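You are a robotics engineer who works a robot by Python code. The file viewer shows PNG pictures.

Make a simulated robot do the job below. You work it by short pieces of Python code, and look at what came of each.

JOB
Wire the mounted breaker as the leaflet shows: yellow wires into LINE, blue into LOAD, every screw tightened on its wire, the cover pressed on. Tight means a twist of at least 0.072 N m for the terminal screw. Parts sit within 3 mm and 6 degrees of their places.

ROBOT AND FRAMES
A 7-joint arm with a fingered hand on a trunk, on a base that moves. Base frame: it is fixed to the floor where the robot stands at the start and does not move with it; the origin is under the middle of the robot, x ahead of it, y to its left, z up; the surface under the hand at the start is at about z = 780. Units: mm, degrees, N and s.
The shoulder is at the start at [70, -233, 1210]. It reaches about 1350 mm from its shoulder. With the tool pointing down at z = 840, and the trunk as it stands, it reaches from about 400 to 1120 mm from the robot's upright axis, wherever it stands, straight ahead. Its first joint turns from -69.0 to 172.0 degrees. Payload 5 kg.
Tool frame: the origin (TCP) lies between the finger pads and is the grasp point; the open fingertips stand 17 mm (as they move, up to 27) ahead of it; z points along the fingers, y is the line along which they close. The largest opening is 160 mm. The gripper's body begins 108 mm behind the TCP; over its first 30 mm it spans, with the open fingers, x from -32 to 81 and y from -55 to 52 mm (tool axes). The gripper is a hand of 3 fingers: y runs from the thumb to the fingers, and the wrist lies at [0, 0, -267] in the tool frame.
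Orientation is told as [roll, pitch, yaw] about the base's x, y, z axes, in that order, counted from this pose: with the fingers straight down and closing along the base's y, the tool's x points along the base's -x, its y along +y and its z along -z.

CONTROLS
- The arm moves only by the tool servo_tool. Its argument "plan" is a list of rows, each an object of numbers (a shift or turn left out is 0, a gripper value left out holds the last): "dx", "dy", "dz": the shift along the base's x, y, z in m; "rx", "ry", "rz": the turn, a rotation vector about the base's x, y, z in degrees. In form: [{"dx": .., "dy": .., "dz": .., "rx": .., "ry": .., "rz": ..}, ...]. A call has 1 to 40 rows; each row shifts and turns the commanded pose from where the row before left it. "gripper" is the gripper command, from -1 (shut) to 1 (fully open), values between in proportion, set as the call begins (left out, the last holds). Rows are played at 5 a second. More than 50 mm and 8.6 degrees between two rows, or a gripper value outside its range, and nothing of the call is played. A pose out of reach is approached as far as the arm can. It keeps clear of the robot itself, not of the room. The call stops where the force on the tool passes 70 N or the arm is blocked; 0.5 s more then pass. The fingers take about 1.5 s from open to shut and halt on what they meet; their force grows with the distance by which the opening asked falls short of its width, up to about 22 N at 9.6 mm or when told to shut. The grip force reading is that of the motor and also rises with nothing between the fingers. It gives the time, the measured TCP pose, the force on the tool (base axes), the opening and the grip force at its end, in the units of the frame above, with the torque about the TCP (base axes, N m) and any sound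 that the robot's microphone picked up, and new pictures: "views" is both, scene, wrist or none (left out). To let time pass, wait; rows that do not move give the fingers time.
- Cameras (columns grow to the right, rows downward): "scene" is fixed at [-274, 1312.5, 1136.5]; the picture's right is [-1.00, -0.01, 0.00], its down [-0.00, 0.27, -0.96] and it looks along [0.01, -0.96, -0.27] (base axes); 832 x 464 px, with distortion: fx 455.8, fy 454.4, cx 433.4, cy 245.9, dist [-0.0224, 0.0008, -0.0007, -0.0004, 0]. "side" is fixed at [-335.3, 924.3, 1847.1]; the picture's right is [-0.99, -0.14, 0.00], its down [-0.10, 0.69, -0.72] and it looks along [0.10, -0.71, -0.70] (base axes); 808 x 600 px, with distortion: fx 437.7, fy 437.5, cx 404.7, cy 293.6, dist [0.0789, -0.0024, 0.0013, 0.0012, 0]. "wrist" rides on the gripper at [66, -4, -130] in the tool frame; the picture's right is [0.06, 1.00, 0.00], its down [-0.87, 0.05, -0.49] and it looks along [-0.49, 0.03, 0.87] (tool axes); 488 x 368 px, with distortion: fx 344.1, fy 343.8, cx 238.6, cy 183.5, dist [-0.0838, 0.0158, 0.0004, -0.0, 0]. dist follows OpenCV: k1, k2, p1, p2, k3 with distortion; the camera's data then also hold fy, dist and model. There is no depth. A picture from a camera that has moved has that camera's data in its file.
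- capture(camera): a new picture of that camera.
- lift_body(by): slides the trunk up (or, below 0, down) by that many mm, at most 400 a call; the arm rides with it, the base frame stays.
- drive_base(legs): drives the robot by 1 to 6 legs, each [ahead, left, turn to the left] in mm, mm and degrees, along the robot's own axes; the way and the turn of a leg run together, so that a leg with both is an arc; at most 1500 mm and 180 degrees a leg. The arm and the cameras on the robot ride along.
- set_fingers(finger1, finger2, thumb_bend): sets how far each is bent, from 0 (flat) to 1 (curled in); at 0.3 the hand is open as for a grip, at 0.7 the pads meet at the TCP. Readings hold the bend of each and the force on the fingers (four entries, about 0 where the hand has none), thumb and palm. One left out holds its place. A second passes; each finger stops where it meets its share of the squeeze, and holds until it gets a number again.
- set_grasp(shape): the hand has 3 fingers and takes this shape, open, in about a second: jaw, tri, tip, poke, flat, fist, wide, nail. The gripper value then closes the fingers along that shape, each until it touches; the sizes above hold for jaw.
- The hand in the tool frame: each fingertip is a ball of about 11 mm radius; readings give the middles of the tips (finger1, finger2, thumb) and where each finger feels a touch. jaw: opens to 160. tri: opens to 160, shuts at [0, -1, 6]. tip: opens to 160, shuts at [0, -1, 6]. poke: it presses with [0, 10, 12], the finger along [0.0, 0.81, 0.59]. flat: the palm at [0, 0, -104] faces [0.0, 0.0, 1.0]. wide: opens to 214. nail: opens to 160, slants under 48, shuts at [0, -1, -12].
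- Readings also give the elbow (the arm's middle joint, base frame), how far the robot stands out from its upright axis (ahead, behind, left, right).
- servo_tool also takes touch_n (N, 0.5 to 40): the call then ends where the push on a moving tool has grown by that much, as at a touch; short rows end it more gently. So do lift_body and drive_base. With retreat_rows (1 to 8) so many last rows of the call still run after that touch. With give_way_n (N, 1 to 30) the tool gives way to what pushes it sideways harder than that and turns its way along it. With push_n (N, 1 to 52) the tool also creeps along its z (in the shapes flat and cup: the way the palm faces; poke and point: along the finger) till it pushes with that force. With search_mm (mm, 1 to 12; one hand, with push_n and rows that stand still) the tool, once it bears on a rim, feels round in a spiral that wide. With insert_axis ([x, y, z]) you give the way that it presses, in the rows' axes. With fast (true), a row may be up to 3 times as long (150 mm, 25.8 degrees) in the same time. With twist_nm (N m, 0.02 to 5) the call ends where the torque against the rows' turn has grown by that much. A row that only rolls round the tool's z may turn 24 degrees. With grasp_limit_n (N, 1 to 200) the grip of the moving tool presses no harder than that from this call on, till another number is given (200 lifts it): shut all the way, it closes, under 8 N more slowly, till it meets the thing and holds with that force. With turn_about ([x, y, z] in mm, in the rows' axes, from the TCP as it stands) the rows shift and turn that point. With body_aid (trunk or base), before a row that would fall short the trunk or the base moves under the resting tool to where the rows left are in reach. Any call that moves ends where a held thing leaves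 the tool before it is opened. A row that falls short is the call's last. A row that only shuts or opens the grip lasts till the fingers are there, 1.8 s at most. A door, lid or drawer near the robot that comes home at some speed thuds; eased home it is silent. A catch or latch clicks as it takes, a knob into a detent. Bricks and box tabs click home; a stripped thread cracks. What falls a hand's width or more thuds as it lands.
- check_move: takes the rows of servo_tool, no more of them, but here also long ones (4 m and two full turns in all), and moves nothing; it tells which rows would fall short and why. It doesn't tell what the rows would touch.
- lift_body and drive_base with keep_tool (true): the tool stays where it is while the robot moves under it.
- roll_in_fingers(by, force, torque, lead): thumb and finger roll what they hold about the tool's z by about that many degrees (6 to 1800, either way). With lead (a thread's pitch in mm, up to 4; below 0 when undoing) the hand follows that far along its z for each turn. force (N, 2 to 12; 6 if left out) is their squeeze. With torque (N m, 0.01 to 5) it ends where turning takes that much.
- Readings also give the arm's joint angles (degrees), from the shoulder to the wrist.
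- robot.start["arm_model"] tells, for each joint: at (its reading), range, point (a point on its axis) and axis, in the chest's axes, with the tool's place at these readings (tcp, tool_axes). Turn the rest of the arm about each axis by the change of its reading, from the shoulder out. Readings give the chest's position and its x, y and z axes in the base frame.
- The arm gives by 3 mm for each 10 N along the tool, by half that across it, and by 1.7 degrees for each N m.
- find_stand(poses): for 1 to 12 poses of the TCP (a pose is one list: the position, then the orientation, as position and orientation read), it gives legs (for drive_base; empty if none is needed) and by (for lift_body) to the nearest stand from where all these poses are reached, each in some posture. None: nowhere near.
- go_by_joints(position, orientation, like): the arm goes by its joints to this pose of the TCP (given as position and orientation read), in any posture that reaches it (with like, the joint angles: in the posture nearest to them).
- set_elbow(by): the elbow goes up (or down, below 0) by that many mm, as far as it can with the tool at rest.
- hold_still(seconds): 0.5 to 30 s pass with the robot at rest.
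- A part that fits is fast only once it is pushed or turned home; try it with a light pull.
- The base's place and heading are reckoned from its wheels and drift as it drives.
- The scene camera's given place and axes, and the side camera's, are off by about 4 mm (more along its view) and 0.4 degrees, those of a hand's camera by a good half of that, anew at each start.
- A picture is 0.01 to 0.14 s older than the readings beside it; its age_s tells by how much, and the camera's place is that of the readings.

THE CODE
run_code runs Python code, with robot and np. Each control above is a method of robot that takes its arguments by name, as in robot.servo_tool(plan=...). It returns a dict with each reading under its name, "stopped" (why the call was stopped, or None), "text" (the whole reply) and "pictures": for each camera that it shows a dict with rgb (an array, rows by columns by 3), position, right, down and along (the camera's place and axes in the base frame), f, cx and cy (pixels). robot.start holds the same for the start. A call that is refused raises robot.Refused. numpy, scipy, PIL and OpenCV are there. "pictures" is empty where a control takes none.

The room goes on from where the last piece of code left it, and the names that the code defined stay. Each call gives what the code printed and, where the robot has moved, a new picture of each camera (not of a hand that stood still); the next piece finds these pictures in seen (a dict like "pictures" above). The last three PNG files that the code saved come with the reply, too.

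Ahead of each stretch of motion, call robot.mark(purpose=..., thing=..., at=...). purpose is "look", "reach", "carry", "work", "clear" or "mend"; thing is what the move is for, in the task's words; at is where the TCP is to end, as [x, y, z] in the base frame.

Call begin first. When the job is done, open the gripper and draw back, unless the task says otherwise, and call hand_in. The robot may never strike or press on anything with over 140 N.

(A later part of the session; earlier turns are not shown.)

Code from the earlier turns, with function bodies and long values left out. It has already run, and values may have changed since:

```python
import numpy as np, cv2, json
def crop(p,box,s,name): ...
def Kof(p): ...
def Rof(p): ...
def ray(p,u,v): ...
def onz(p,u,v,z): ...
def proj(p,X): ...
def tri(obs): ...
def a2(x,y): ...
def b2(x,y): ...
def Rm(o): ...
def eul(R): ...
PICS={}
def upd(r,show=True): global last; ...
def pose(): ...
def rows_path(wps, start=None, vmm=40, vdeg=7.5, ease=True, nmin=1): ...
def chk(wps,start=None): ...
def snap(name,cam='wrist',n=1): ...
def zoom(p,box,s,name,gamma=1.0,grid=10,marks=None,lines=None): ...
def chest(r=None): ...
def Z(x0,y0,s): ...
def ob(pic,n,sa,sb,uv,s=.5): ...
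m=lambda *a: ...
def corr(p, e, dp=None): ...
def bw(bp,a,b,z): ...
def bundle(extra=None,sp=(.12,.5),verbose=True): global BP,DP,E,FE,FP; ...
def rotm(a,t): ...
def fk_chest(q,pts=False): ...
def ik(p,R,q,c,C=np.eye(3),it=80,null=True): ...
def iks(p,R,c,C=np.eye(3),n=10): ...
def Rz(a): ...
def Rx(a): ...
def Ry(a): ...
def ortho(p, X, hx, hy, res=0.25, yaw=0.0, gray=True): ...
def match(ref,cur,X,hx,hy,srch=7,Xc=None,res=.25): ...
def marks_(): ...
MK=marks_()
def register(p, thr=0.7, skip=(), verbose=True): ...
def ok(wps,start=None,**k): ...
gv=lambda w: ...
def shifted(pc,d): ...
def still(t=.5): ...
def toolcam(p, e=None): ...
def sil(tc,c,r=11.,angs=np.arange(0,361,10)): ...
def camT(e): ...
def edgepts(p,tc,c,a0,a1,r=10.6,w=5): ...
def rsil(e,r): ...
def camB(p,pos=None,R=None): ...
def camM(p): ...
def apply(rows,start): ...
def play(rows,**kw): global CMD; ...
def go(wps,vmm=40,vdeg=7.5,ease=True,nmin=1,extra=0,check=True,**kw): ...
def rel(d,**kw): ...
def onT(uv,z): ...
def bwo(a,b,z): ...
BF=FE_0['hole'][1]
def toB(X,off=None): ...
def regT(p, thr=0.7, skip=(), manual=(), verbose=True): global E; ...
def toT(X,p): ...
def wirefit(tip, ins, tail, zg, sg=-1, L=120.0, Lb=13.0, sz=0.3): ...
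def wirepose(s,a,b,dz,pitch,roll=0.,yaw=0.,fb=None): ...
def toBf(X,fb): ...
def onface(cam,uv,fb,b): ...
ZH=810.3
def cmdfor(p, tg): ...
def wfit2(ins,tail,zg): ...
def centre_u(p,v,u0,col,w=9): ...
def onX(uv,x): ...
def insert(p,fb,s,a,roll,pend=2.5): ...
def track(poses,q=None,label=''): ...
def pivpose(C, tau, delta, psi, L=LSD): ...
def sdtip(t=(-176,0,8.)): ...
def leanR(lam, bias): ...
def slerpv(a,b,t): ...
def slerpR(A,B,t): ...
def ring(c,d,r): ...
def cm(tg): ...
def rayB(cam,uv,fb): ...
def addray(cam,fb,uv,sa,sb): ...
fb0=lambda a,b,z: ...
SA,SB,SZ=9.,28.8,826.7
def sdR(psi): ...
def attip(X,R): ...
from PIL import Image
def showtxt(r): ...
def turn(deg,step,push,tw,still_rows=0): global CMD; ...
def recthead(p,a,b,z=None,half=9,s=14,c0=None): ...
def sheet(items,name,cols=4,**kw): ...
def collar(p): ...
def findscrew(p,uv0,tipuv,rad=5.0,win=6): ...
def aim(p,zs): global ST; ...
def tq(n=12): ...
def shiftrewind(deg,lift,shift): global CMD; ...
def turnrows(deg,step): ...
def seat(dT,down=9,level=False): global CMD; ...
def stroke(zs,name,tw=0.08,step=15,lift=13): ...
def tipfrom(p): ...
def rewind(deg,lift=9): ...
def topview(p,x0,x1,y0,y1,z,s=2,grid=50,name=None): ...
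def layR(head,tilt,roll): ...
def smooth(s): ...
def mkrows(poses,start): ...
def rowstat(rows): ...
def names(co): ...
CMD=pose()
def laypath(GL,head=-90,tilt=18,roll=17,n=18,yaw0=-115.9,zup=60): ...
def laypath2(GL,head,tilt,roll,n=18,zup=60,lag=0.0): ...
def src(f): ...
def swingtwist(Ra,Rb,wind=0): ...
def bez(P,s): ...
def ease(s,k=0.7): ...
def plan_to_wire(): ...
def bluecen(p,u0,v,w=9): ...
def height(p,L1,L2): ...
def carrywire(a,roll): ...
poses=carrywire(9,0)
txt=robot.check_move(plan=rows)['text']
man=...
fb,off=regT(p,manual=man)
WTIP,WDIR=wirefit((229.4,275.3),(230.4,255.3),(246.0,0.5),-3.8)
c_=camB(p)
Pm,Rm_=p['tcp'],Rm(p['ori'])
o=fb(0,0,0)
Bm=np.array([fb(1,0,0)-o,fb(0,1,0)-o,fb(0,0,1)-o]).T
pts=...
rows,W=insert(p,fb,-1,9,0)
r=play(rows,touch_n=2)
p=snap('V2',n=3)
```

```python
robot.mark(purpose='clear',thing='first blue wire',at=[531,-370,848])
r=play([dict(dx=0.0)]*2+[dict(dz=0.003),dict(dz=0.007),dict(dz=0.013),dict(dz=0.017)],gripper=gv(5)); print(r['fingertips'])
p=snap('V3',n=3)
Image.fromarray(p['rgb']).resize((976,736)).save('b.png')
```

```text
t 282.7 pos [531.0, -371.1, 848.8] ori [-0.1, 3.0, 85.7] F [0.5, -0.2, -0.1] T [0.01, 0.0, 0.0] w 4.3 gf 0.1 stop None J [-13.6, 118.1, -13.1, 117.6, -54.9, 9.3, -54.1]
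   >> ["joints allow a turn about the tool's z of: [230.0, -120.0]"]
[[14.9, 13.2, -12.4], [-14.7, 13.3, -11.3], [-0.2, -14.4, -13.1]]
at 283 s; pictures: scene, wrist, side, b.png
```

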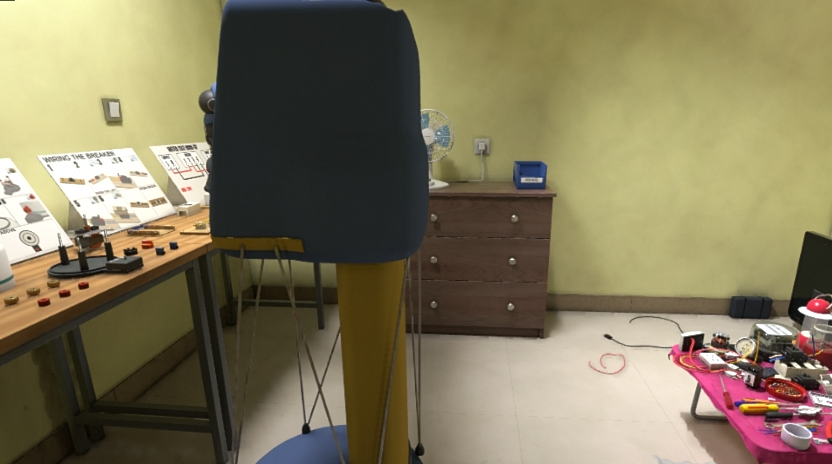

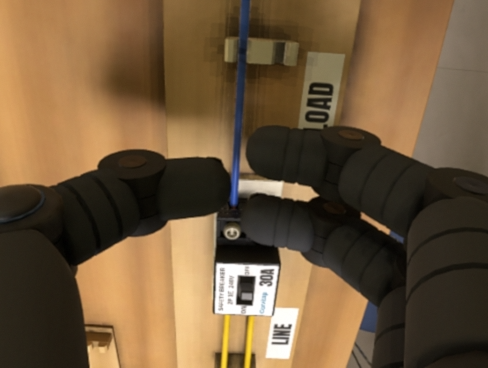

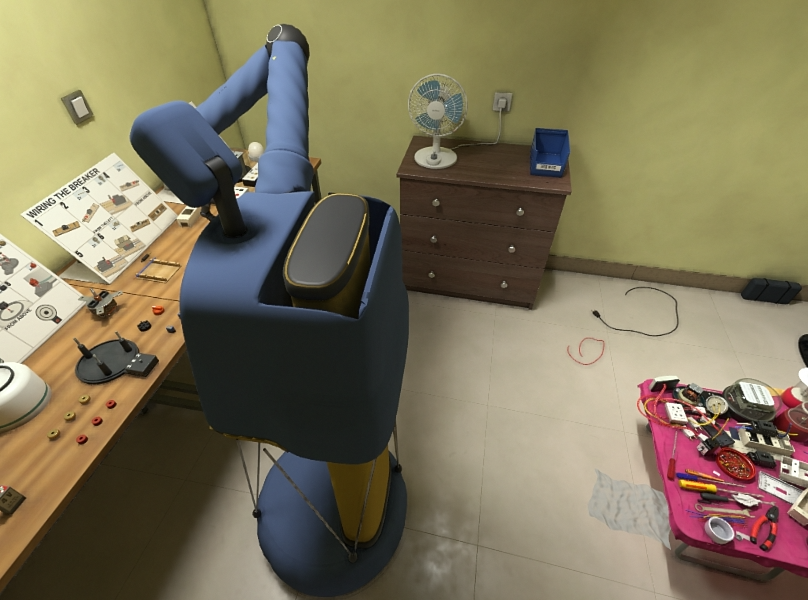

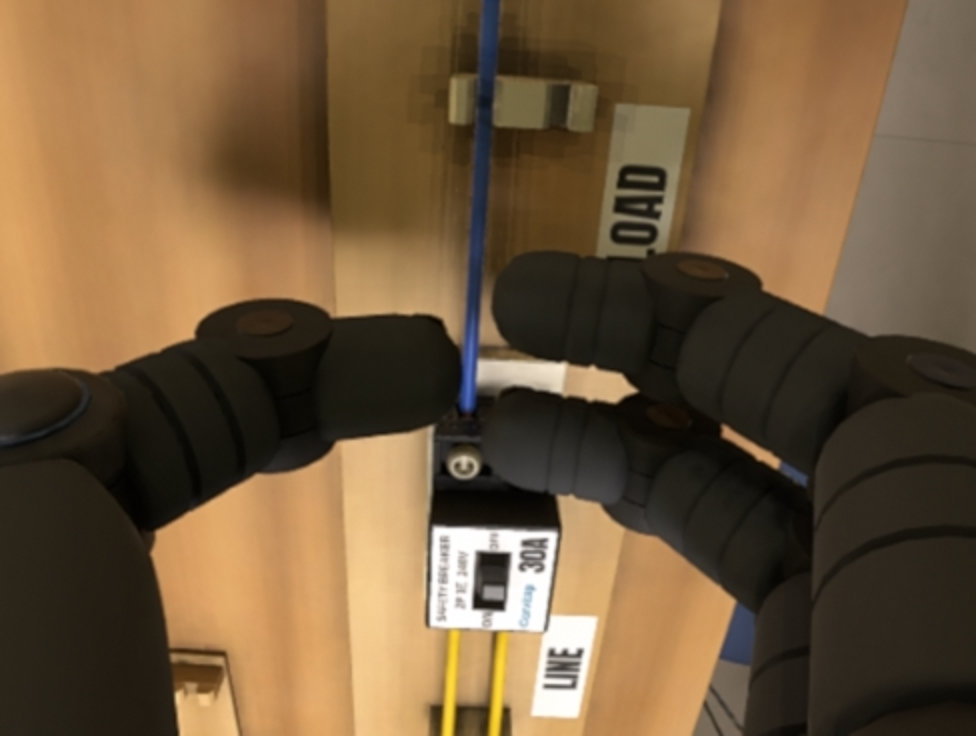

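```python
def hop(Pb,Rb,mid,n=14,up=30,dn=60):
    Pa,Ra=CMD; f,ang,tw=swingtwist(Ra,Rb); poses=[]
    for i in range(1,n+1):
        s=ease(i/n,0.7)
        poses.append((bez([Pa,Pa+[0,0,up],mid,Pb+[0,0,dn],Pb],s),f(smooth(s),smooth(s))))
    return poses
poses=hop(np.array([744.0,-146.0,818.0]),Rm([0,0,86]),[660,-340,920],n=16,up=50)
rows=mkrows(poses,CMD); print(rowstat(rows),[np.round(p_).tolist() for p_,R_ in poses])
txt=robot.check_move(plan=rows)['text']; print(txt)
if txt.startswith('every') and rowstat(rows)[0]<50:
    robot.mark(purpose='reach',thing='second blue wire',at=[744,-146,793])
    r=play(rows)
    p=snap('U4',n=3)
    Image.fromarray(np.hstack([p['rgb'],PICS['U1']['rgb']])).resize((1464,552)).save('a.png')
    zoom(p,(190,190,290,270),9,'b.png',gamma=0.7)
```

```text
(np.float64(50.0), np.float64(0.5), 16) [[531.0, -370.0, 852.0], [532.0, -369.0, 857.0], [536.0, -368.0, 864.0], [544.0, -365.0, 872.0], [559.0, -358.0, 882.0], [582.0, -344.0, 890.0], [612.0, -321.0, 894.0], [646.0, -289.0, 893.0], [678.0, -251.0, 887.0], [705.0, -215.0, 875.0], [724.0, -185.0, 862.0], [735.0, -165.0, 849.0], [740.0, -153.0, 837.0], [743.0, -148.0, 829.0], [744.0, -146.0, 823.0], [744.0, -146.0, 818.0]]
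every row is in reach
fingertips at the last pose, as now bent (base frame): [[730.0, -161.0, 830.0], [732.0, -131.0, 830.0], [758.0, -148.0, 831.0]]
at 283 s; pictures: scene, wrist, side
```

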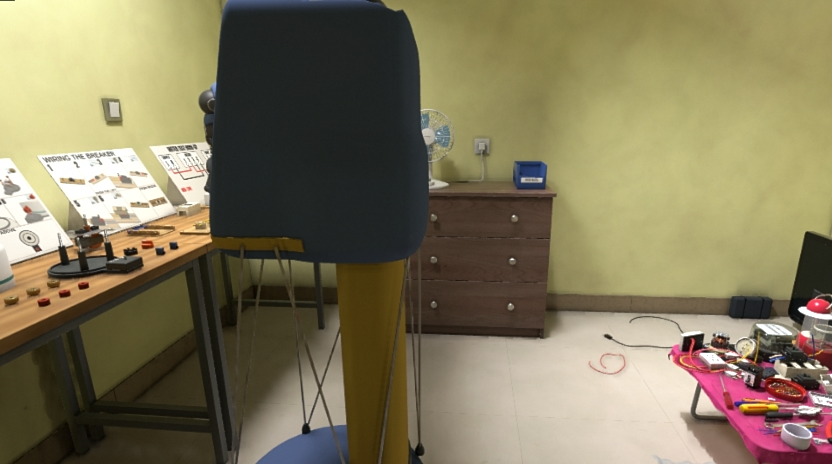

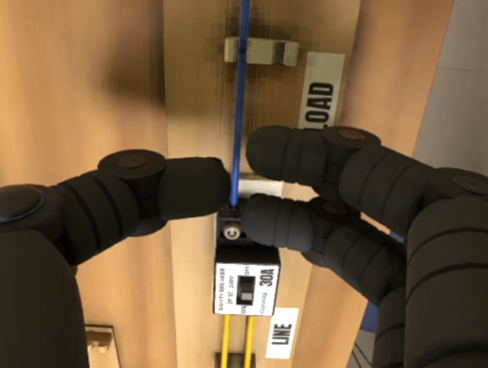

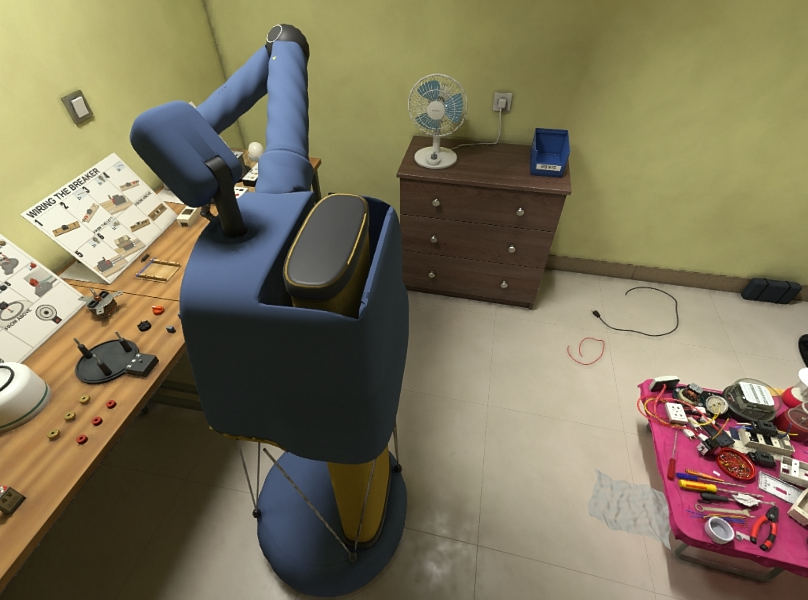

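```python
poses=hop(np.array([744.0,-146.0,818.0]),Rm([0,0,86]),[660,-340,920],n=18,up=50)
rows=mkrows(poses,CMD); print(rowstat(rows))
robot.mark(purpose='reach',thing='second blue wire',at=[744,-146,793])
r=play(rows)
p=snap('U4',n=3)
Image.fromarray(np.hstack([p['rgb'],PICS['U1']['rgb']])).resize((1464,552)).save('a.png')
zoom(p,(190,190,290,270),9,'b.png',gamma=0.7)
zoom(p,(200,5,440,65),5,'c.png',gamma=0.7)
```

```text
(np.float64(44.5), np.float64(0.4), 18)
t 286.8 pos [743.9, -147.2, 818.0] ori [-0.1, 0.1, 85.7] F [0.5, 0.3, 0.2] T [-0.01, 0.02, -0.02] w 4.3 gf 0.0 stop None J [-50.6, 138.1, 21.5, 106.9, -45.1, 16.2, -31.2]
   >> ["joints allow a turn about the tool's z of: [210.0, -140.0]"]
at 287 s; pictures: scene, wrist, side, a.png, b.png, c.png
```

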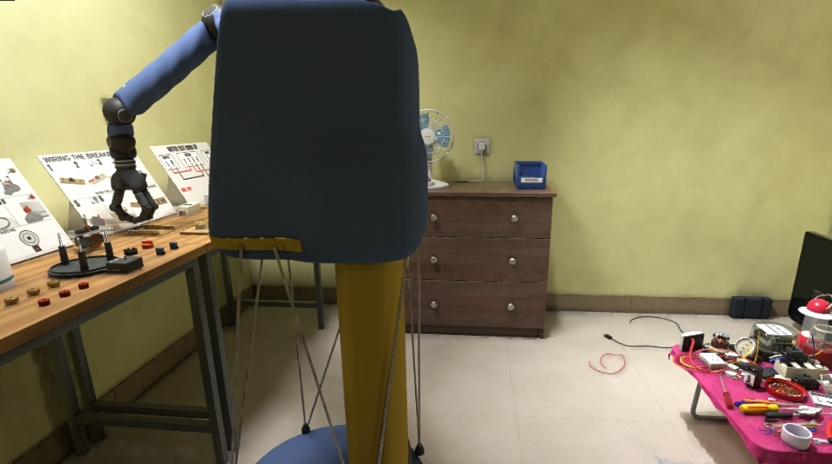

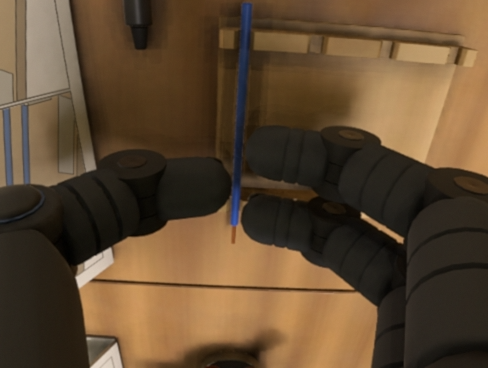

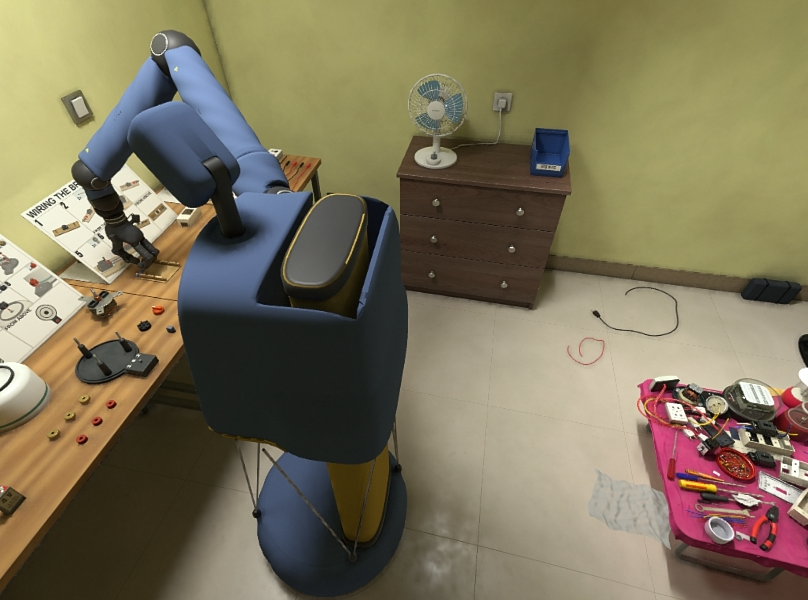

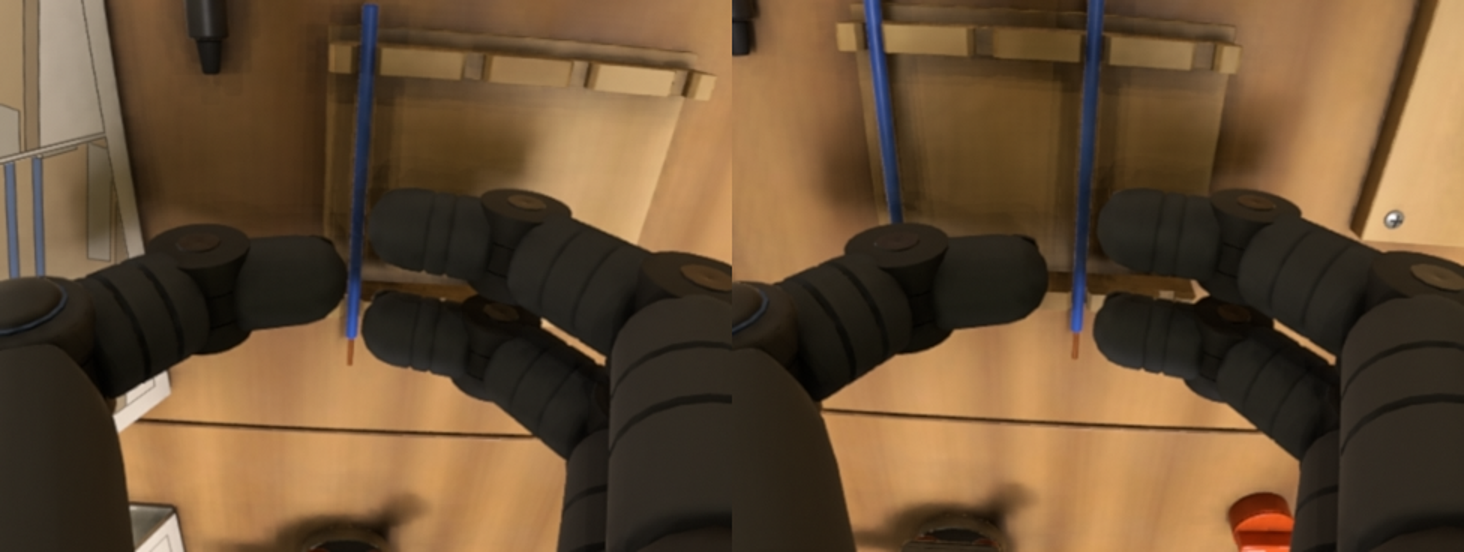

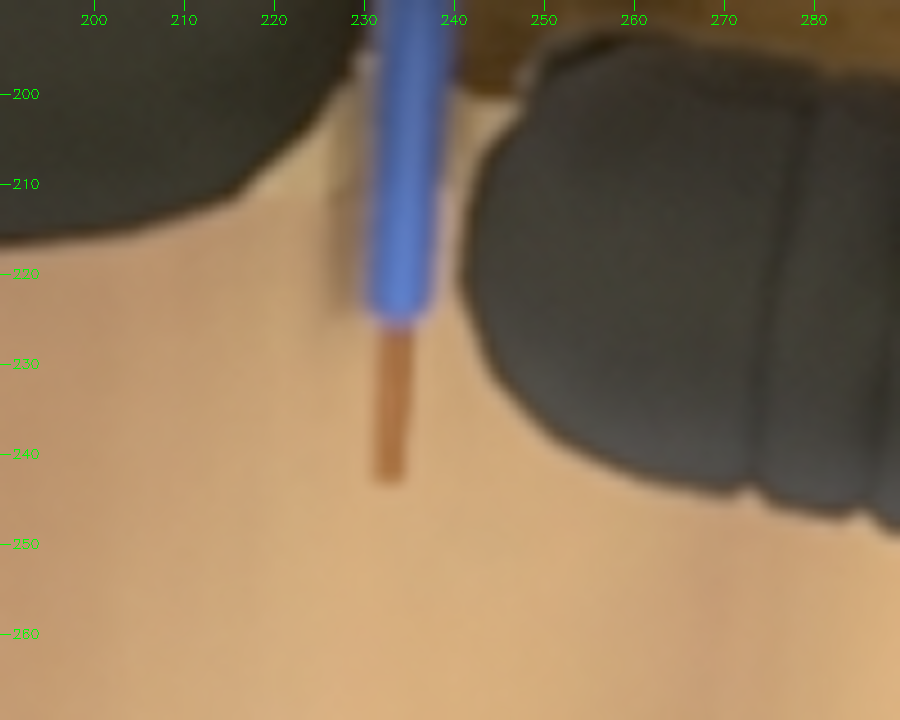

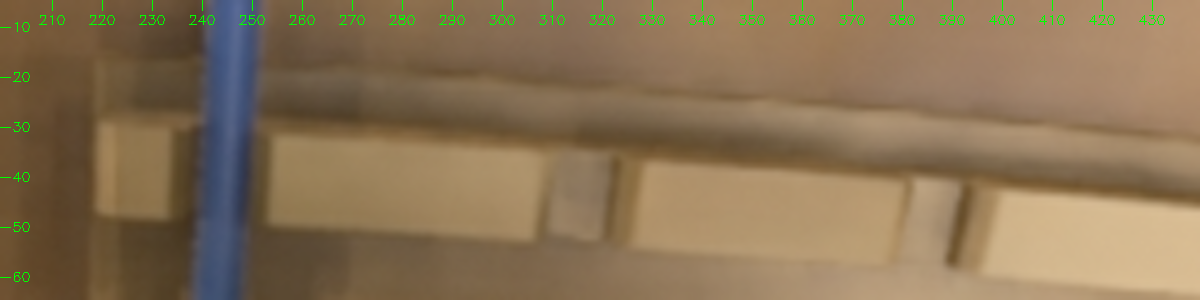

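```python
def ends(p,u0t,v0t,u0e):
    im=p['rgb'].astype(float)
    col=(im[:14,u0e-2:u0e+3,2]-im[:14,u0e-2:u0e+3,0]).mean(1)
    fine=np.linspace(0,13,261); sf=np.interp(fine,np.arange(14),col); th=0.5*(col[8:].mean()+(-45)); ve=fine[sf>th][0]
    g=im[v0t-6:v0t+7,u0t-1:u0t+2,1].mean(1); fine=np.linspace(0,12,241); sf=np.interp(fine,np.arange(13),g); th=0.5*(g[:3].mean()+g[-3:].mean()); vt=v0t-6+fine[sf>th][0]
    return vt,ve,np.round(col[:6])
for k,a_ in [('U3',(230,274,246)),('U4',(233,243,246))]:
    vt,ve,col=ends(PICS[k],*a_); print(k,vt,ve,col)
    L=lambda z:np.linalg.norm(onT((a_[0],vt),z)-onT((a_[2],ve),z))
    z=0+20*(120-L(0))/(L(20)-L(0)); print(z,onT((a_[0],vt),z),onT((a_[2],ve),z))
print([np.round(onT((bluecen(PICS['U4'],u,v),v),22),2) for u,v in [(245,15),(242,70),(239,120),(234,215)]])
```

```text
U3 273.85 0.4 [-4. 20. 41. 51. 53. 53.]
-4.774429996827907 [-54.86  -0.85  -4.77] [65.13 -1.52 -4.77]
U4 243.2 2.5 [-50. -36.  -9.  25.  50.  60.]
20.253931767246826 [-56.01   0.35  20.25] [63.99 -0.96 20.25]
[array([59.33, -0.6 , 22.  ]), array([37.4 , -0.47, 22.  ]), array([14.83, -0.36, 22.  ]), array([-38.13,   0.08,  22.  ])]
at 287 s; pictures: none, as the robot has not moved
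```

```python
d_=CMD[1]@np.array([0.0,0.7,0]); 
rows=[dict(dx=d_[0]*1e-3,dy=d_[1]*1e-3,dz=-0.004)]+[dict(dz=-0.005)]*3+[dict(dz=-0.0035),dict(dz=-0.0026)]
r=play(rows,touch_n=2.5); print(r['fingertips'])
p=snap('U5',n=2)
Image.fromarray(np.hstack([p['rgb'],PICS['U3']['rgb']])).resize((1464,552)).save('a.png')
ys=[onT((bluecen(p,u,v),v),-4)[1] for u,v in [(245,15),(242,70),(232,245)]]; print(ys)
try:
    a_=(int(round(bluecen(p,232,245)))-1,275,int(round(bluecen(p,245,15))))
    vt,ve,col=ends(p,*a_); L=lambda z:np.linalg.norm(onT((a_[0],vt),z)-onT((a_[2],ve),z))
    z=0+20*(120-L(0))/(L(20)-L(0)); print(vt,ve,col,z,onT((a_[0],vt),z))
except Exception as e: print(e)
```

```text
t 288.3 pos [743.4, -146.3, 793.4] ori [-0.1, 0.1, 85.7] F [-0.3, 0.1, 0.1] T [0.01, -0.02, 0.04] w 4.3 gf 0.0 stop None J [-53.0, 138.3, 21.5, 106.4, -43.8, 14.8, -31.0]
   >> ["joints allow a turn about the tool's z of: [210.0, -140.0]"]
[[14.9, 13.2, -12.4], [-14.7, 13.3, -11.3], [-0.2, -14.4, -13.1]]
[np.float64(-1.739702976650003), np.float64(-1.609641820175994), np.float64(-1.0503298206992535)]
272.4 0.8500000000000001 [-15.  13.  39.  54.  58.  58.] -3.575828253094874 [-55.05  -0.86  -3.58]
at 288 s; pictures: scene, wrist, side, a.png
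```

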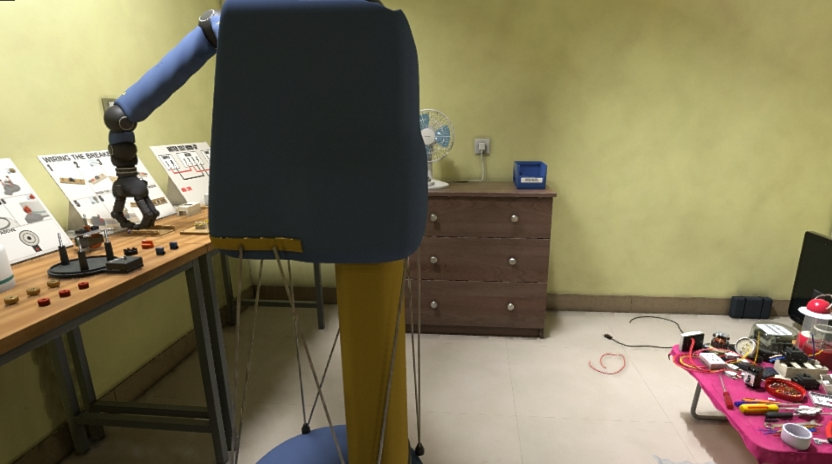

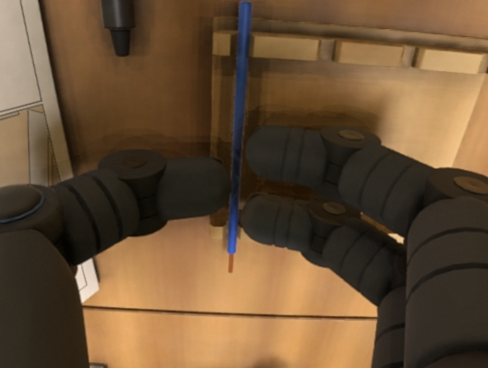

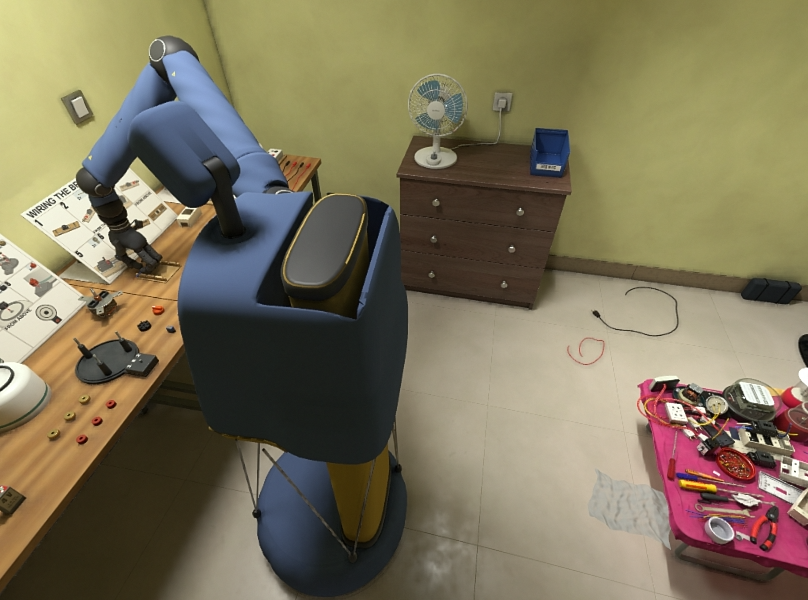

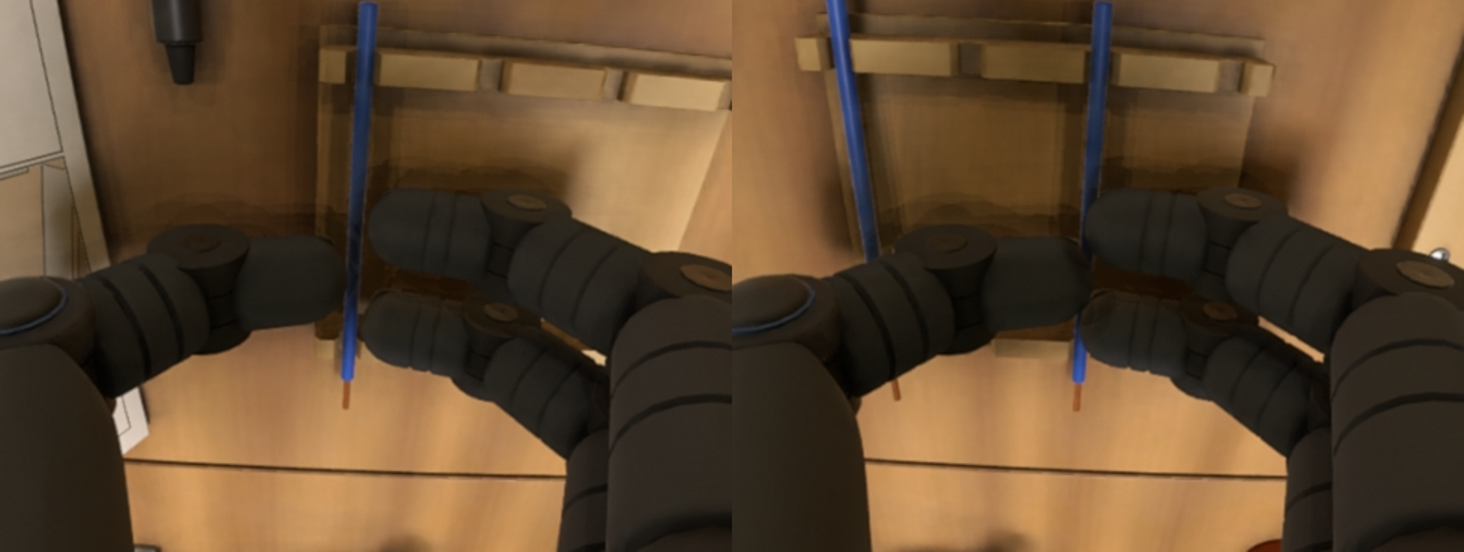

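```python
r=play([dict(dz=-0.0012)]+[dict(dx=0.0)]*4,gripper=-1,grasp_limit_n=4.5); print(r['fingertips'],r['finger forces'],r['touch'])
p=snap('U6',n=2)
Image.fromarray(np.hstack([p['rgb'],PICS['U3']['rgb']])).resize((1464,552)).save('a.png')
a_=(int(round(bluecen(p,232,250,7)))-1,275,int(round(bluecen(p,245,15))))
vt,ve,col=ends(p,*a_); L=lambda z:np.linalg.norm(onT((a_[0],vt),z)-onT((a_[2],ve),z))
z=0+20*(120-L(0))/(L(20)-L(0)); print(vt,ve,col,z,onT((a_[0],vt),z))
WTIP=np.array([-55.0,-1.0,-4.5]); WDIR=np.array([-1.0,0,0])
poses=carrywire(-9,-10); rows=mkrows(poses,CMD); print(rowstat(rows))
print([np.round(p_+R_@WTIP).tolist() for p_,R_ in poses])
print(robot.check_move(plan=rows)['text'])
```

```text
t 289.3 pos [741.9, -145.7, 792.3] ori [-0.1, 0.1, 85.7] F [0.8, -0.1, 0.4] T [0.03, -0.01, 0.05] w 0.0 gf 4.7 stop None J [-53.0, 138.3, 21.5, 106.4, -43.7, 14.7, -31.1]
   >> ['mean force: [-0.06, -0.2, 0.29]', 'touch: [[14.0, 0.7, -2.5], [-16.0, 0.2, -4.3], [1.2, -1.7, -4.0]]', "joints allow a turn about the tool's z of: [210.0, -140.0]"]
[[14.6, 8.7, -11.9], [-15.0, 9.4, -12.3], [0.3, -10.0, -13.0]] [1.1, 1.8, 0.1, 0.1, 3.6, 0.0] [[14.0, 0.7, -2.5], [-16.0, 0.2, -4.3], [1.2, -1.7, -4.0]]
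273.85 0.35000000000000003 [-1. 28. 52. 63. 64. 64.] -4.771181274090076 [-54.87  -0.85  -4.77]
(np.float64(52.5), np.float64(2.0), 23)
[[748.0, -91.0, 799.0], [748.0, -91.0, 805.0], [748.0, -91.0, 813.0], [748.0, -91.0, 823.0], [747.0, -94.0, 830.0], [745.0, -99.0, 838.0], [740.0, -110.0, 848.0], [729.0, -129.0, 859.0], [710.0, -158.0, 869.0], [684.0, -195.0, 879.0], [650.0, -235.0, 885.0], [614.0, -272.0, 886.0], [581.0, -300.0, 883.0], [554.0, -318.0, 876.0], [535.0, -328.0, 866.0], [524.0, -333.0, 855.0], [518.0, -335.0, 845.0], [515.0, -336.0, 836.0], [515.0, -336.0, 827.0], [515.0, -336.0, 820.0], [515.0, -336.0, 815.0], [515.0, -336.0, 812.0], [515.0, -336.0, 811.0]]
every row is in reach
fingertips at the last pose, as now bent (base frame): [[499.0, -404.0, 826.0], [501.0, -375.0, 822.0], [518.0, -390.0, 829.0]]
at 289 s; pictures: scene, wrist, side, a.png
```

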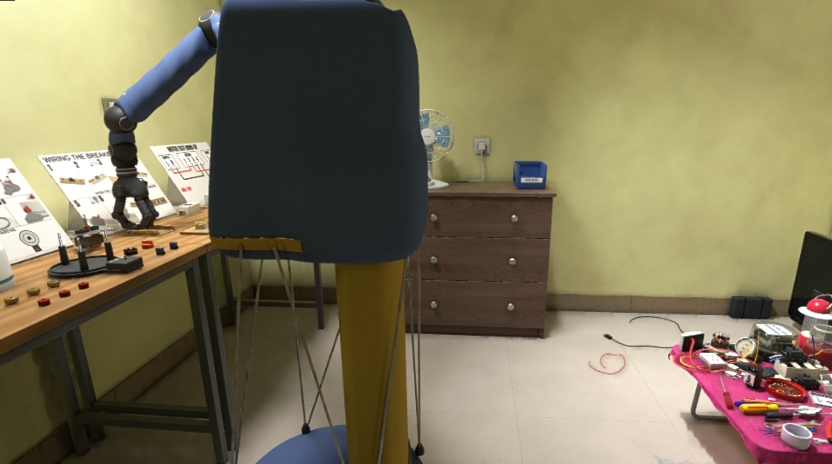

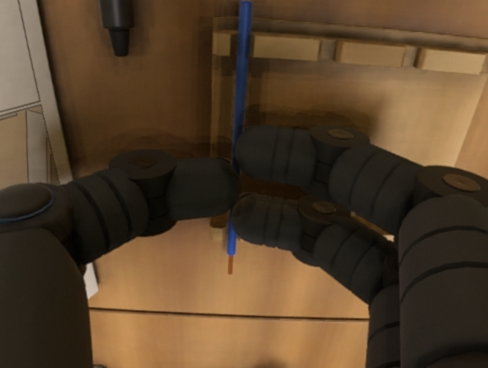

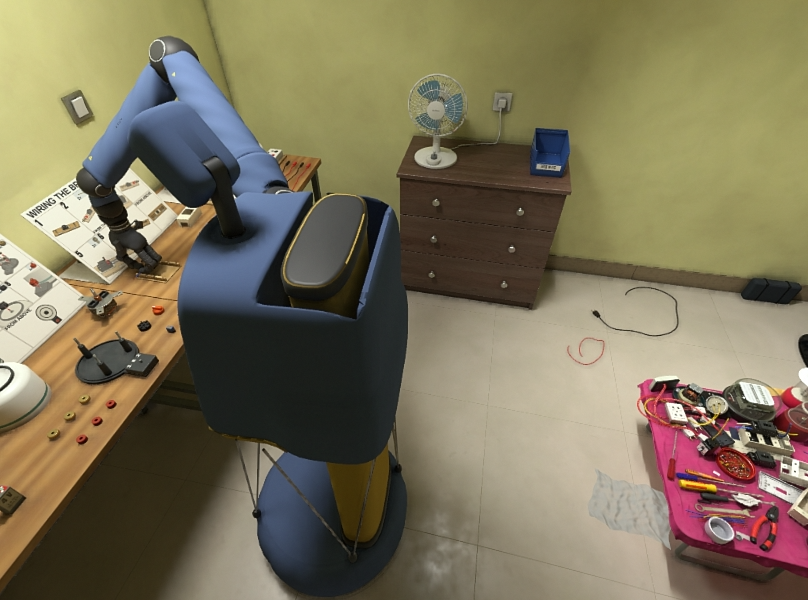

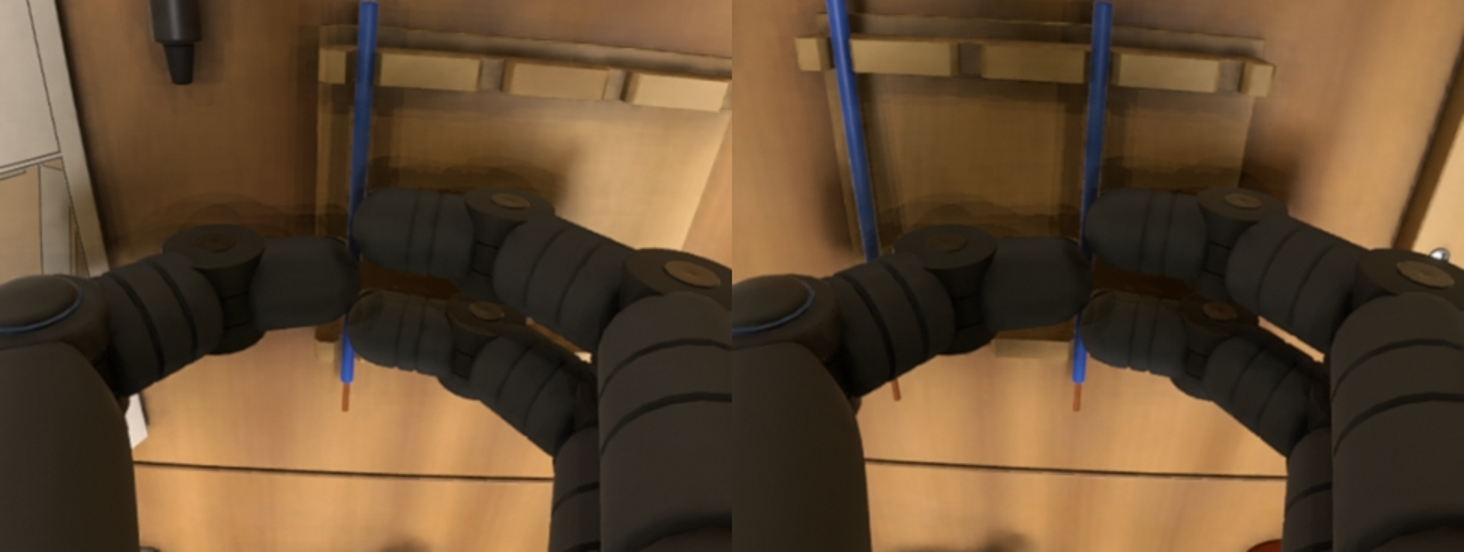

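```python
def carrywire(a,roll,corr=(0,0,0),n=17):
    Pa,Ra=CMD
    Pb,Rb=wirepose(-1,a,BF+9,3,8,roll=roll); Pb=Pb+np.array(corr)
    f,ang,tw=swingtwist(Ra,Rb)
    poses=[(Pa+[0,0,z],Ra) for z in (3,9,17,27)]
    A=poses[-1][0]; B=Pb+[0,0,16]
    for i in range(1,n+1):
        s=ease(i/n,0.55)
        poses.append((bez([A,A+[0,-10,60],[630,-370,900],B+[0,0,70],B],s),f(smooth(s),smooth(s))))
    poses+=[(Pb+[0,0,z],Rb) for z in (9,4,1,0)]
    return poses
poses=carrywire(-9,-10,corr=(1.5,-1.5,1.2)); rows=mkrows(poses,CMD); print(rowstat(rows))
robot.mark(purpose='carry',thing='second blue wire into LOAD',at=np.round(wirepose(-1,-9,BF-12,0,2.5,roll=-10)[0]).tolist())
r=play(rows); print(r['finger forces'],r['touch'])
p=snap('V4',n=3)
Image.fromarray(p['rgb']).resize((976,736)).save('b.png')
zoom(p,(170,235,290,335),8,'a.png',gamma=0.6)
zoom(p,(225,0,270,25),12,'c.png',gamma=0.7)
```

```text
(np.float64(46.7), np.float64(1.7), 25)
t 294.6 pos [512.6, -393.7, 813.8] ori [-10.1, 8.0, 86.0] F [0.3, -0.3, -0.1] T [0.0, 0.03, 0.03] w 0.0 gf 4.6 stop None J [-3.5, 115.4, -27.2, 123.0, -47.2, -6.5, -56.9]
   >> ['touch: [[16.3, 0.7, -4.3], [-13.9, 0.9, -4.5], [-1.3, -1.7, -4.1]]', "joints allow a turn about the tool's z of: [230.0, -120.0]"]
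[1.4, 1.8, 0.1, 0.0, 3.6, 0.0] [[16.3, 0.7, -4.3], [-13.9, 0.9, -4.5], [-1.3, -1.7, -4.1]]
at 295 s; pictures: scene, wrist, side, b.png, a.png, c.png
```

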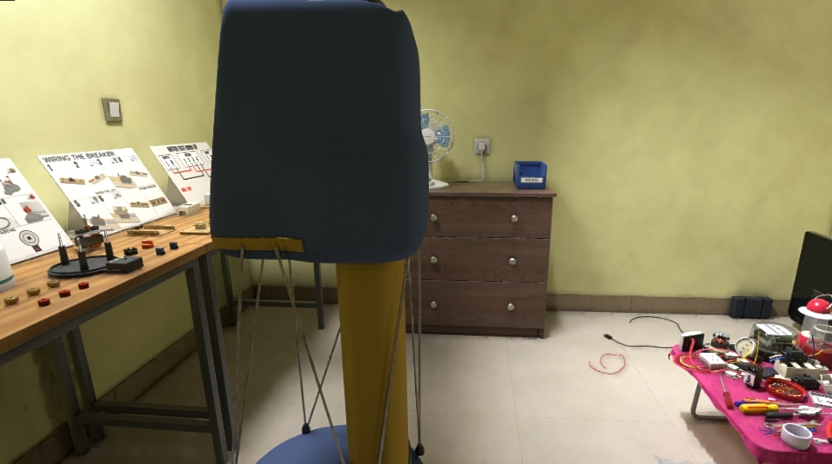

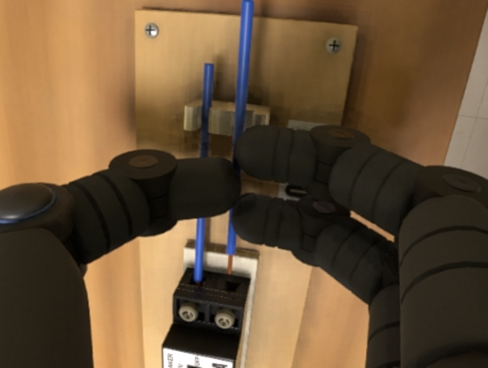

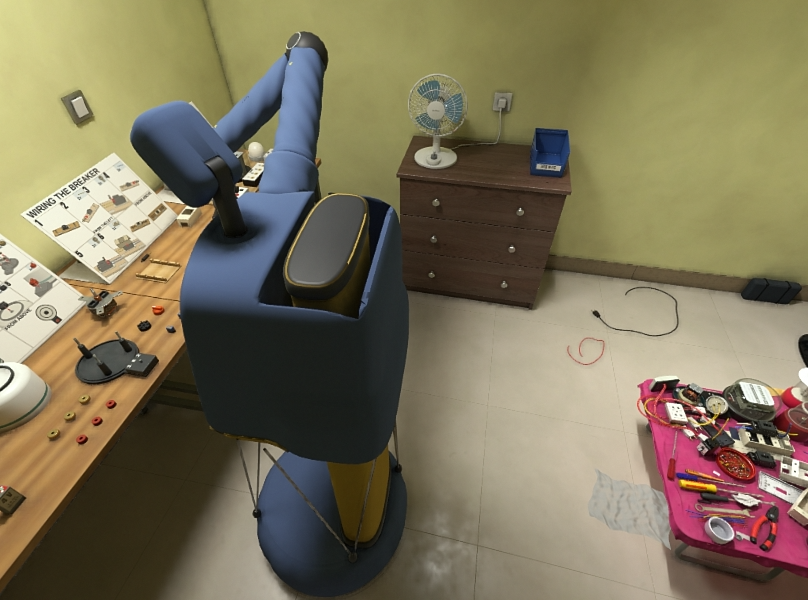

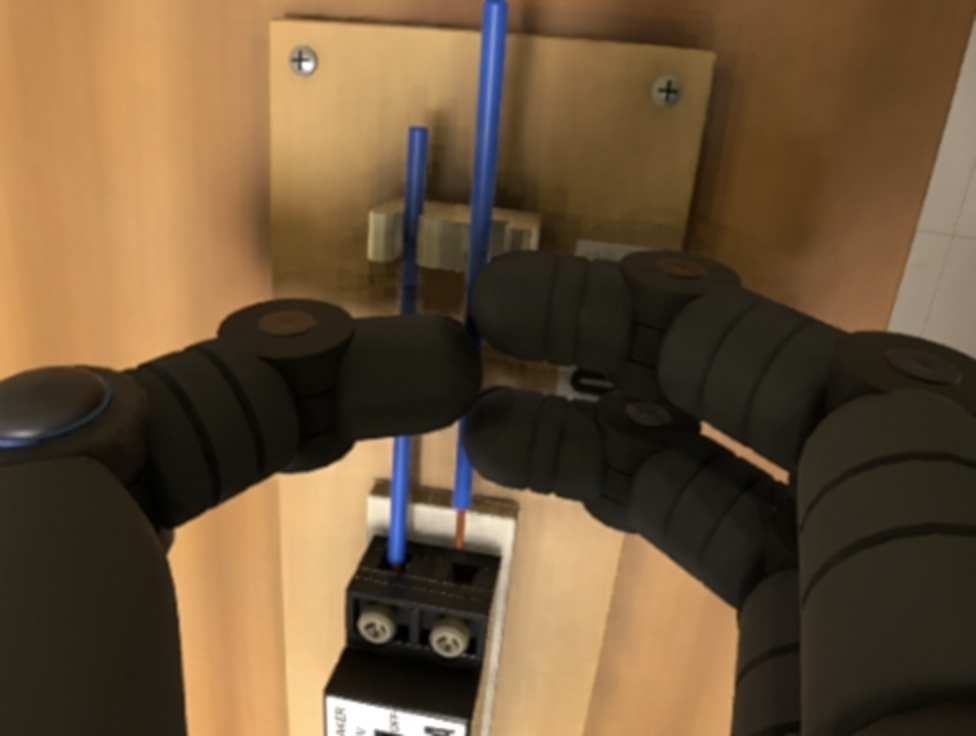

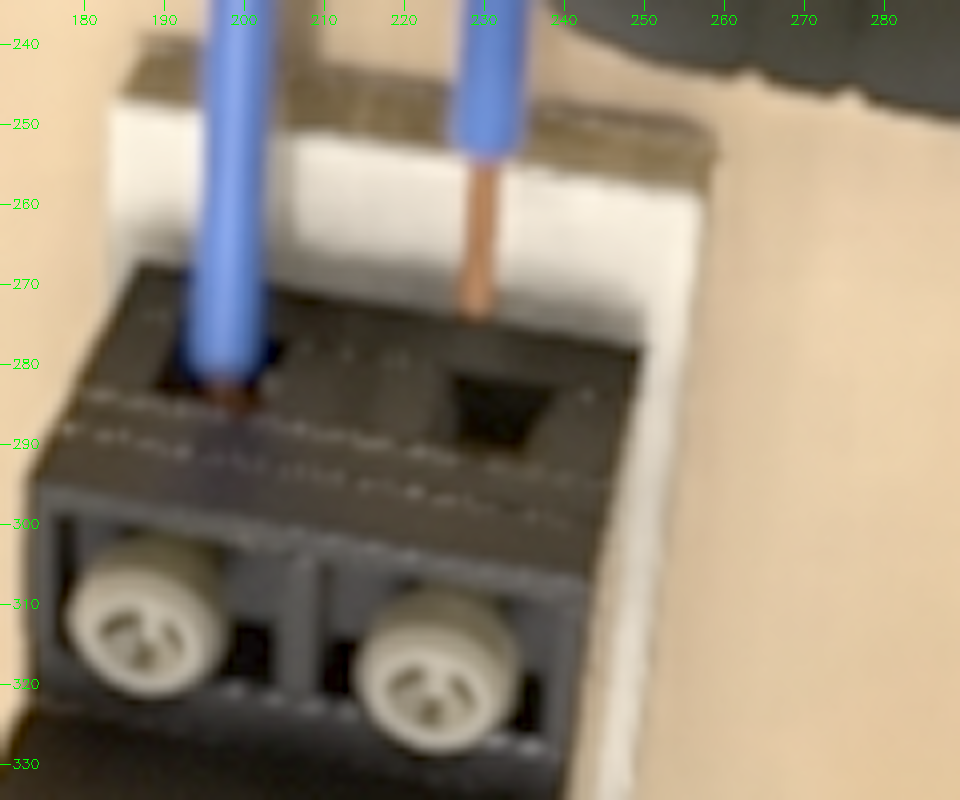

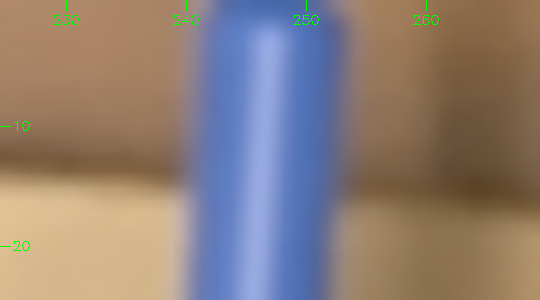

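```python
p=PICS['V4']
man=[((-9,-BF,ZH),(231.6,286.2)),((20,-49.1,800.5),(183.6,246.8)),((-20,-49.1,800.5),(257.5,258.8)),((9,-28.8,SZ),(187.3,314.4)),((-9,-28.8,SZ),(223.7,321.0))]
fb,off=regT(p,manual=man,thr=0.6)
WTIP,WDIR=wirefit((229.2,274.6),(230.3,254.7),(247.2,0.6),-4.2)
def inboard(X,fb):
    o=fb(0,0,0); Bm=np.array([fb(1,0,0)-o,fb(0,1,0)-o,fb(0,0,1)-o]).T
    return np.linalg.solve(Bm,X-o)
print('tip in board frame',inboard(p['tcp']+Rm(p['ori'])@WTIP,fb))
c_=camB(p)
zoom(p,(190,50,230,80),14,'a.png',gamma=0.7)
print('first tail',inboard(onz(c_,208.8,63.3,fb(9,-145,811.5)[2]),fb))
rows,W=insert(p,fb,-1,-9,-10); print(rowstat(rows))
```

```text
LOAD 0.32 [ 1.32  2.24 -2.  ] [300.01 181.23]
   gLOAD 0.58 [ 0.89 -0.64 -2.  ] [223.1  113.36]
   plLOAD 0.77 [ 0.15  2.62 -2.  ] [221.07 253.37]
   bs1-1 0.41 [-1.72  6.21 -2.  ] [156.98  36.82]
   bs-1-1 0.83 [ 1.5   2.65 -2.  ] [333.15  44.3 ]
offset [ 0.68  2.86 -2.51  0.01  0.03  0.27] n 7 res [-1.2 -0.3  0.1 -0.  -0.1  0.5 -0.2  0.2 -0.1  0.4  0.5 -0.5  0.3 -0.1]
tip [-54.89  -1.28  -3.84] dir deg [-0.09  0.3 ] res [-0.18 -1.03  0.18  1.36 -0.   -0.2   0.26]
tip in board frame [ -7.51 -46.82 812.63]
first tail [   8.12 -143.82  811.5 ]
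(np.float64(2.9), np.float64(1.2), 12)
at 295 s; pictures: a.png
```

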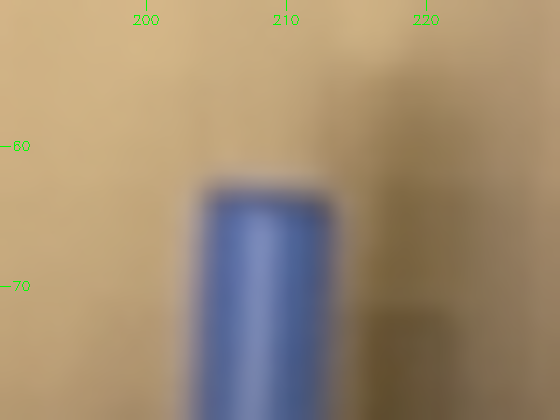

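```python
r=play(rows,touch_n=2); print(r['finger forces'],r['touch'])
p=snap('V5',n=3)
Image.fromarray(p['rgb']).resize((976,736)).save('b.png')
zoom(p,(170,215,290,315),8,'a.png',gamma=0.6)
```

```text
t 297.6 pos [512.3, -368.7, 807.3] ori [-9.9, 2.1, 85.9] F [0.4, -0.5, 0.4] T [-0.03, 0.0, -0.03] w 0.0 gf 4.8 stop stopped in row 12: the force on the tool changed by as much as was asked; the commanded pose now lies on the row's line, as far along as the tool got J [-1.7, 114.5, -29.2, 122.8, -44.4, -2.1, -57.2]
   >> ['touch: [[14.0, 1.4, -5.5], [-17.8, 0.4, -3.9], [-2.3, -1.9, -2.9]]', "joints allow a turn about the tool's z of: [230.0, -120.0]", "stopped in row 12: the force on the tool changed by as much as was asked; the commanded pose now lies on the row's line, as far along as the tool got"]
   (commanded pose taken from the reading; off by [0.1 2.4 0.4] )
[1.6, 2.0, 0.0, 0.0, 4.6, 0.0] [[14.0, 1.4, -5.5], [-17.8, 0.4, -3.9], [-2.3, -1.9, -2.9]]
at 298 s; pictures: scene, wrist, side, b.png, a.png
```

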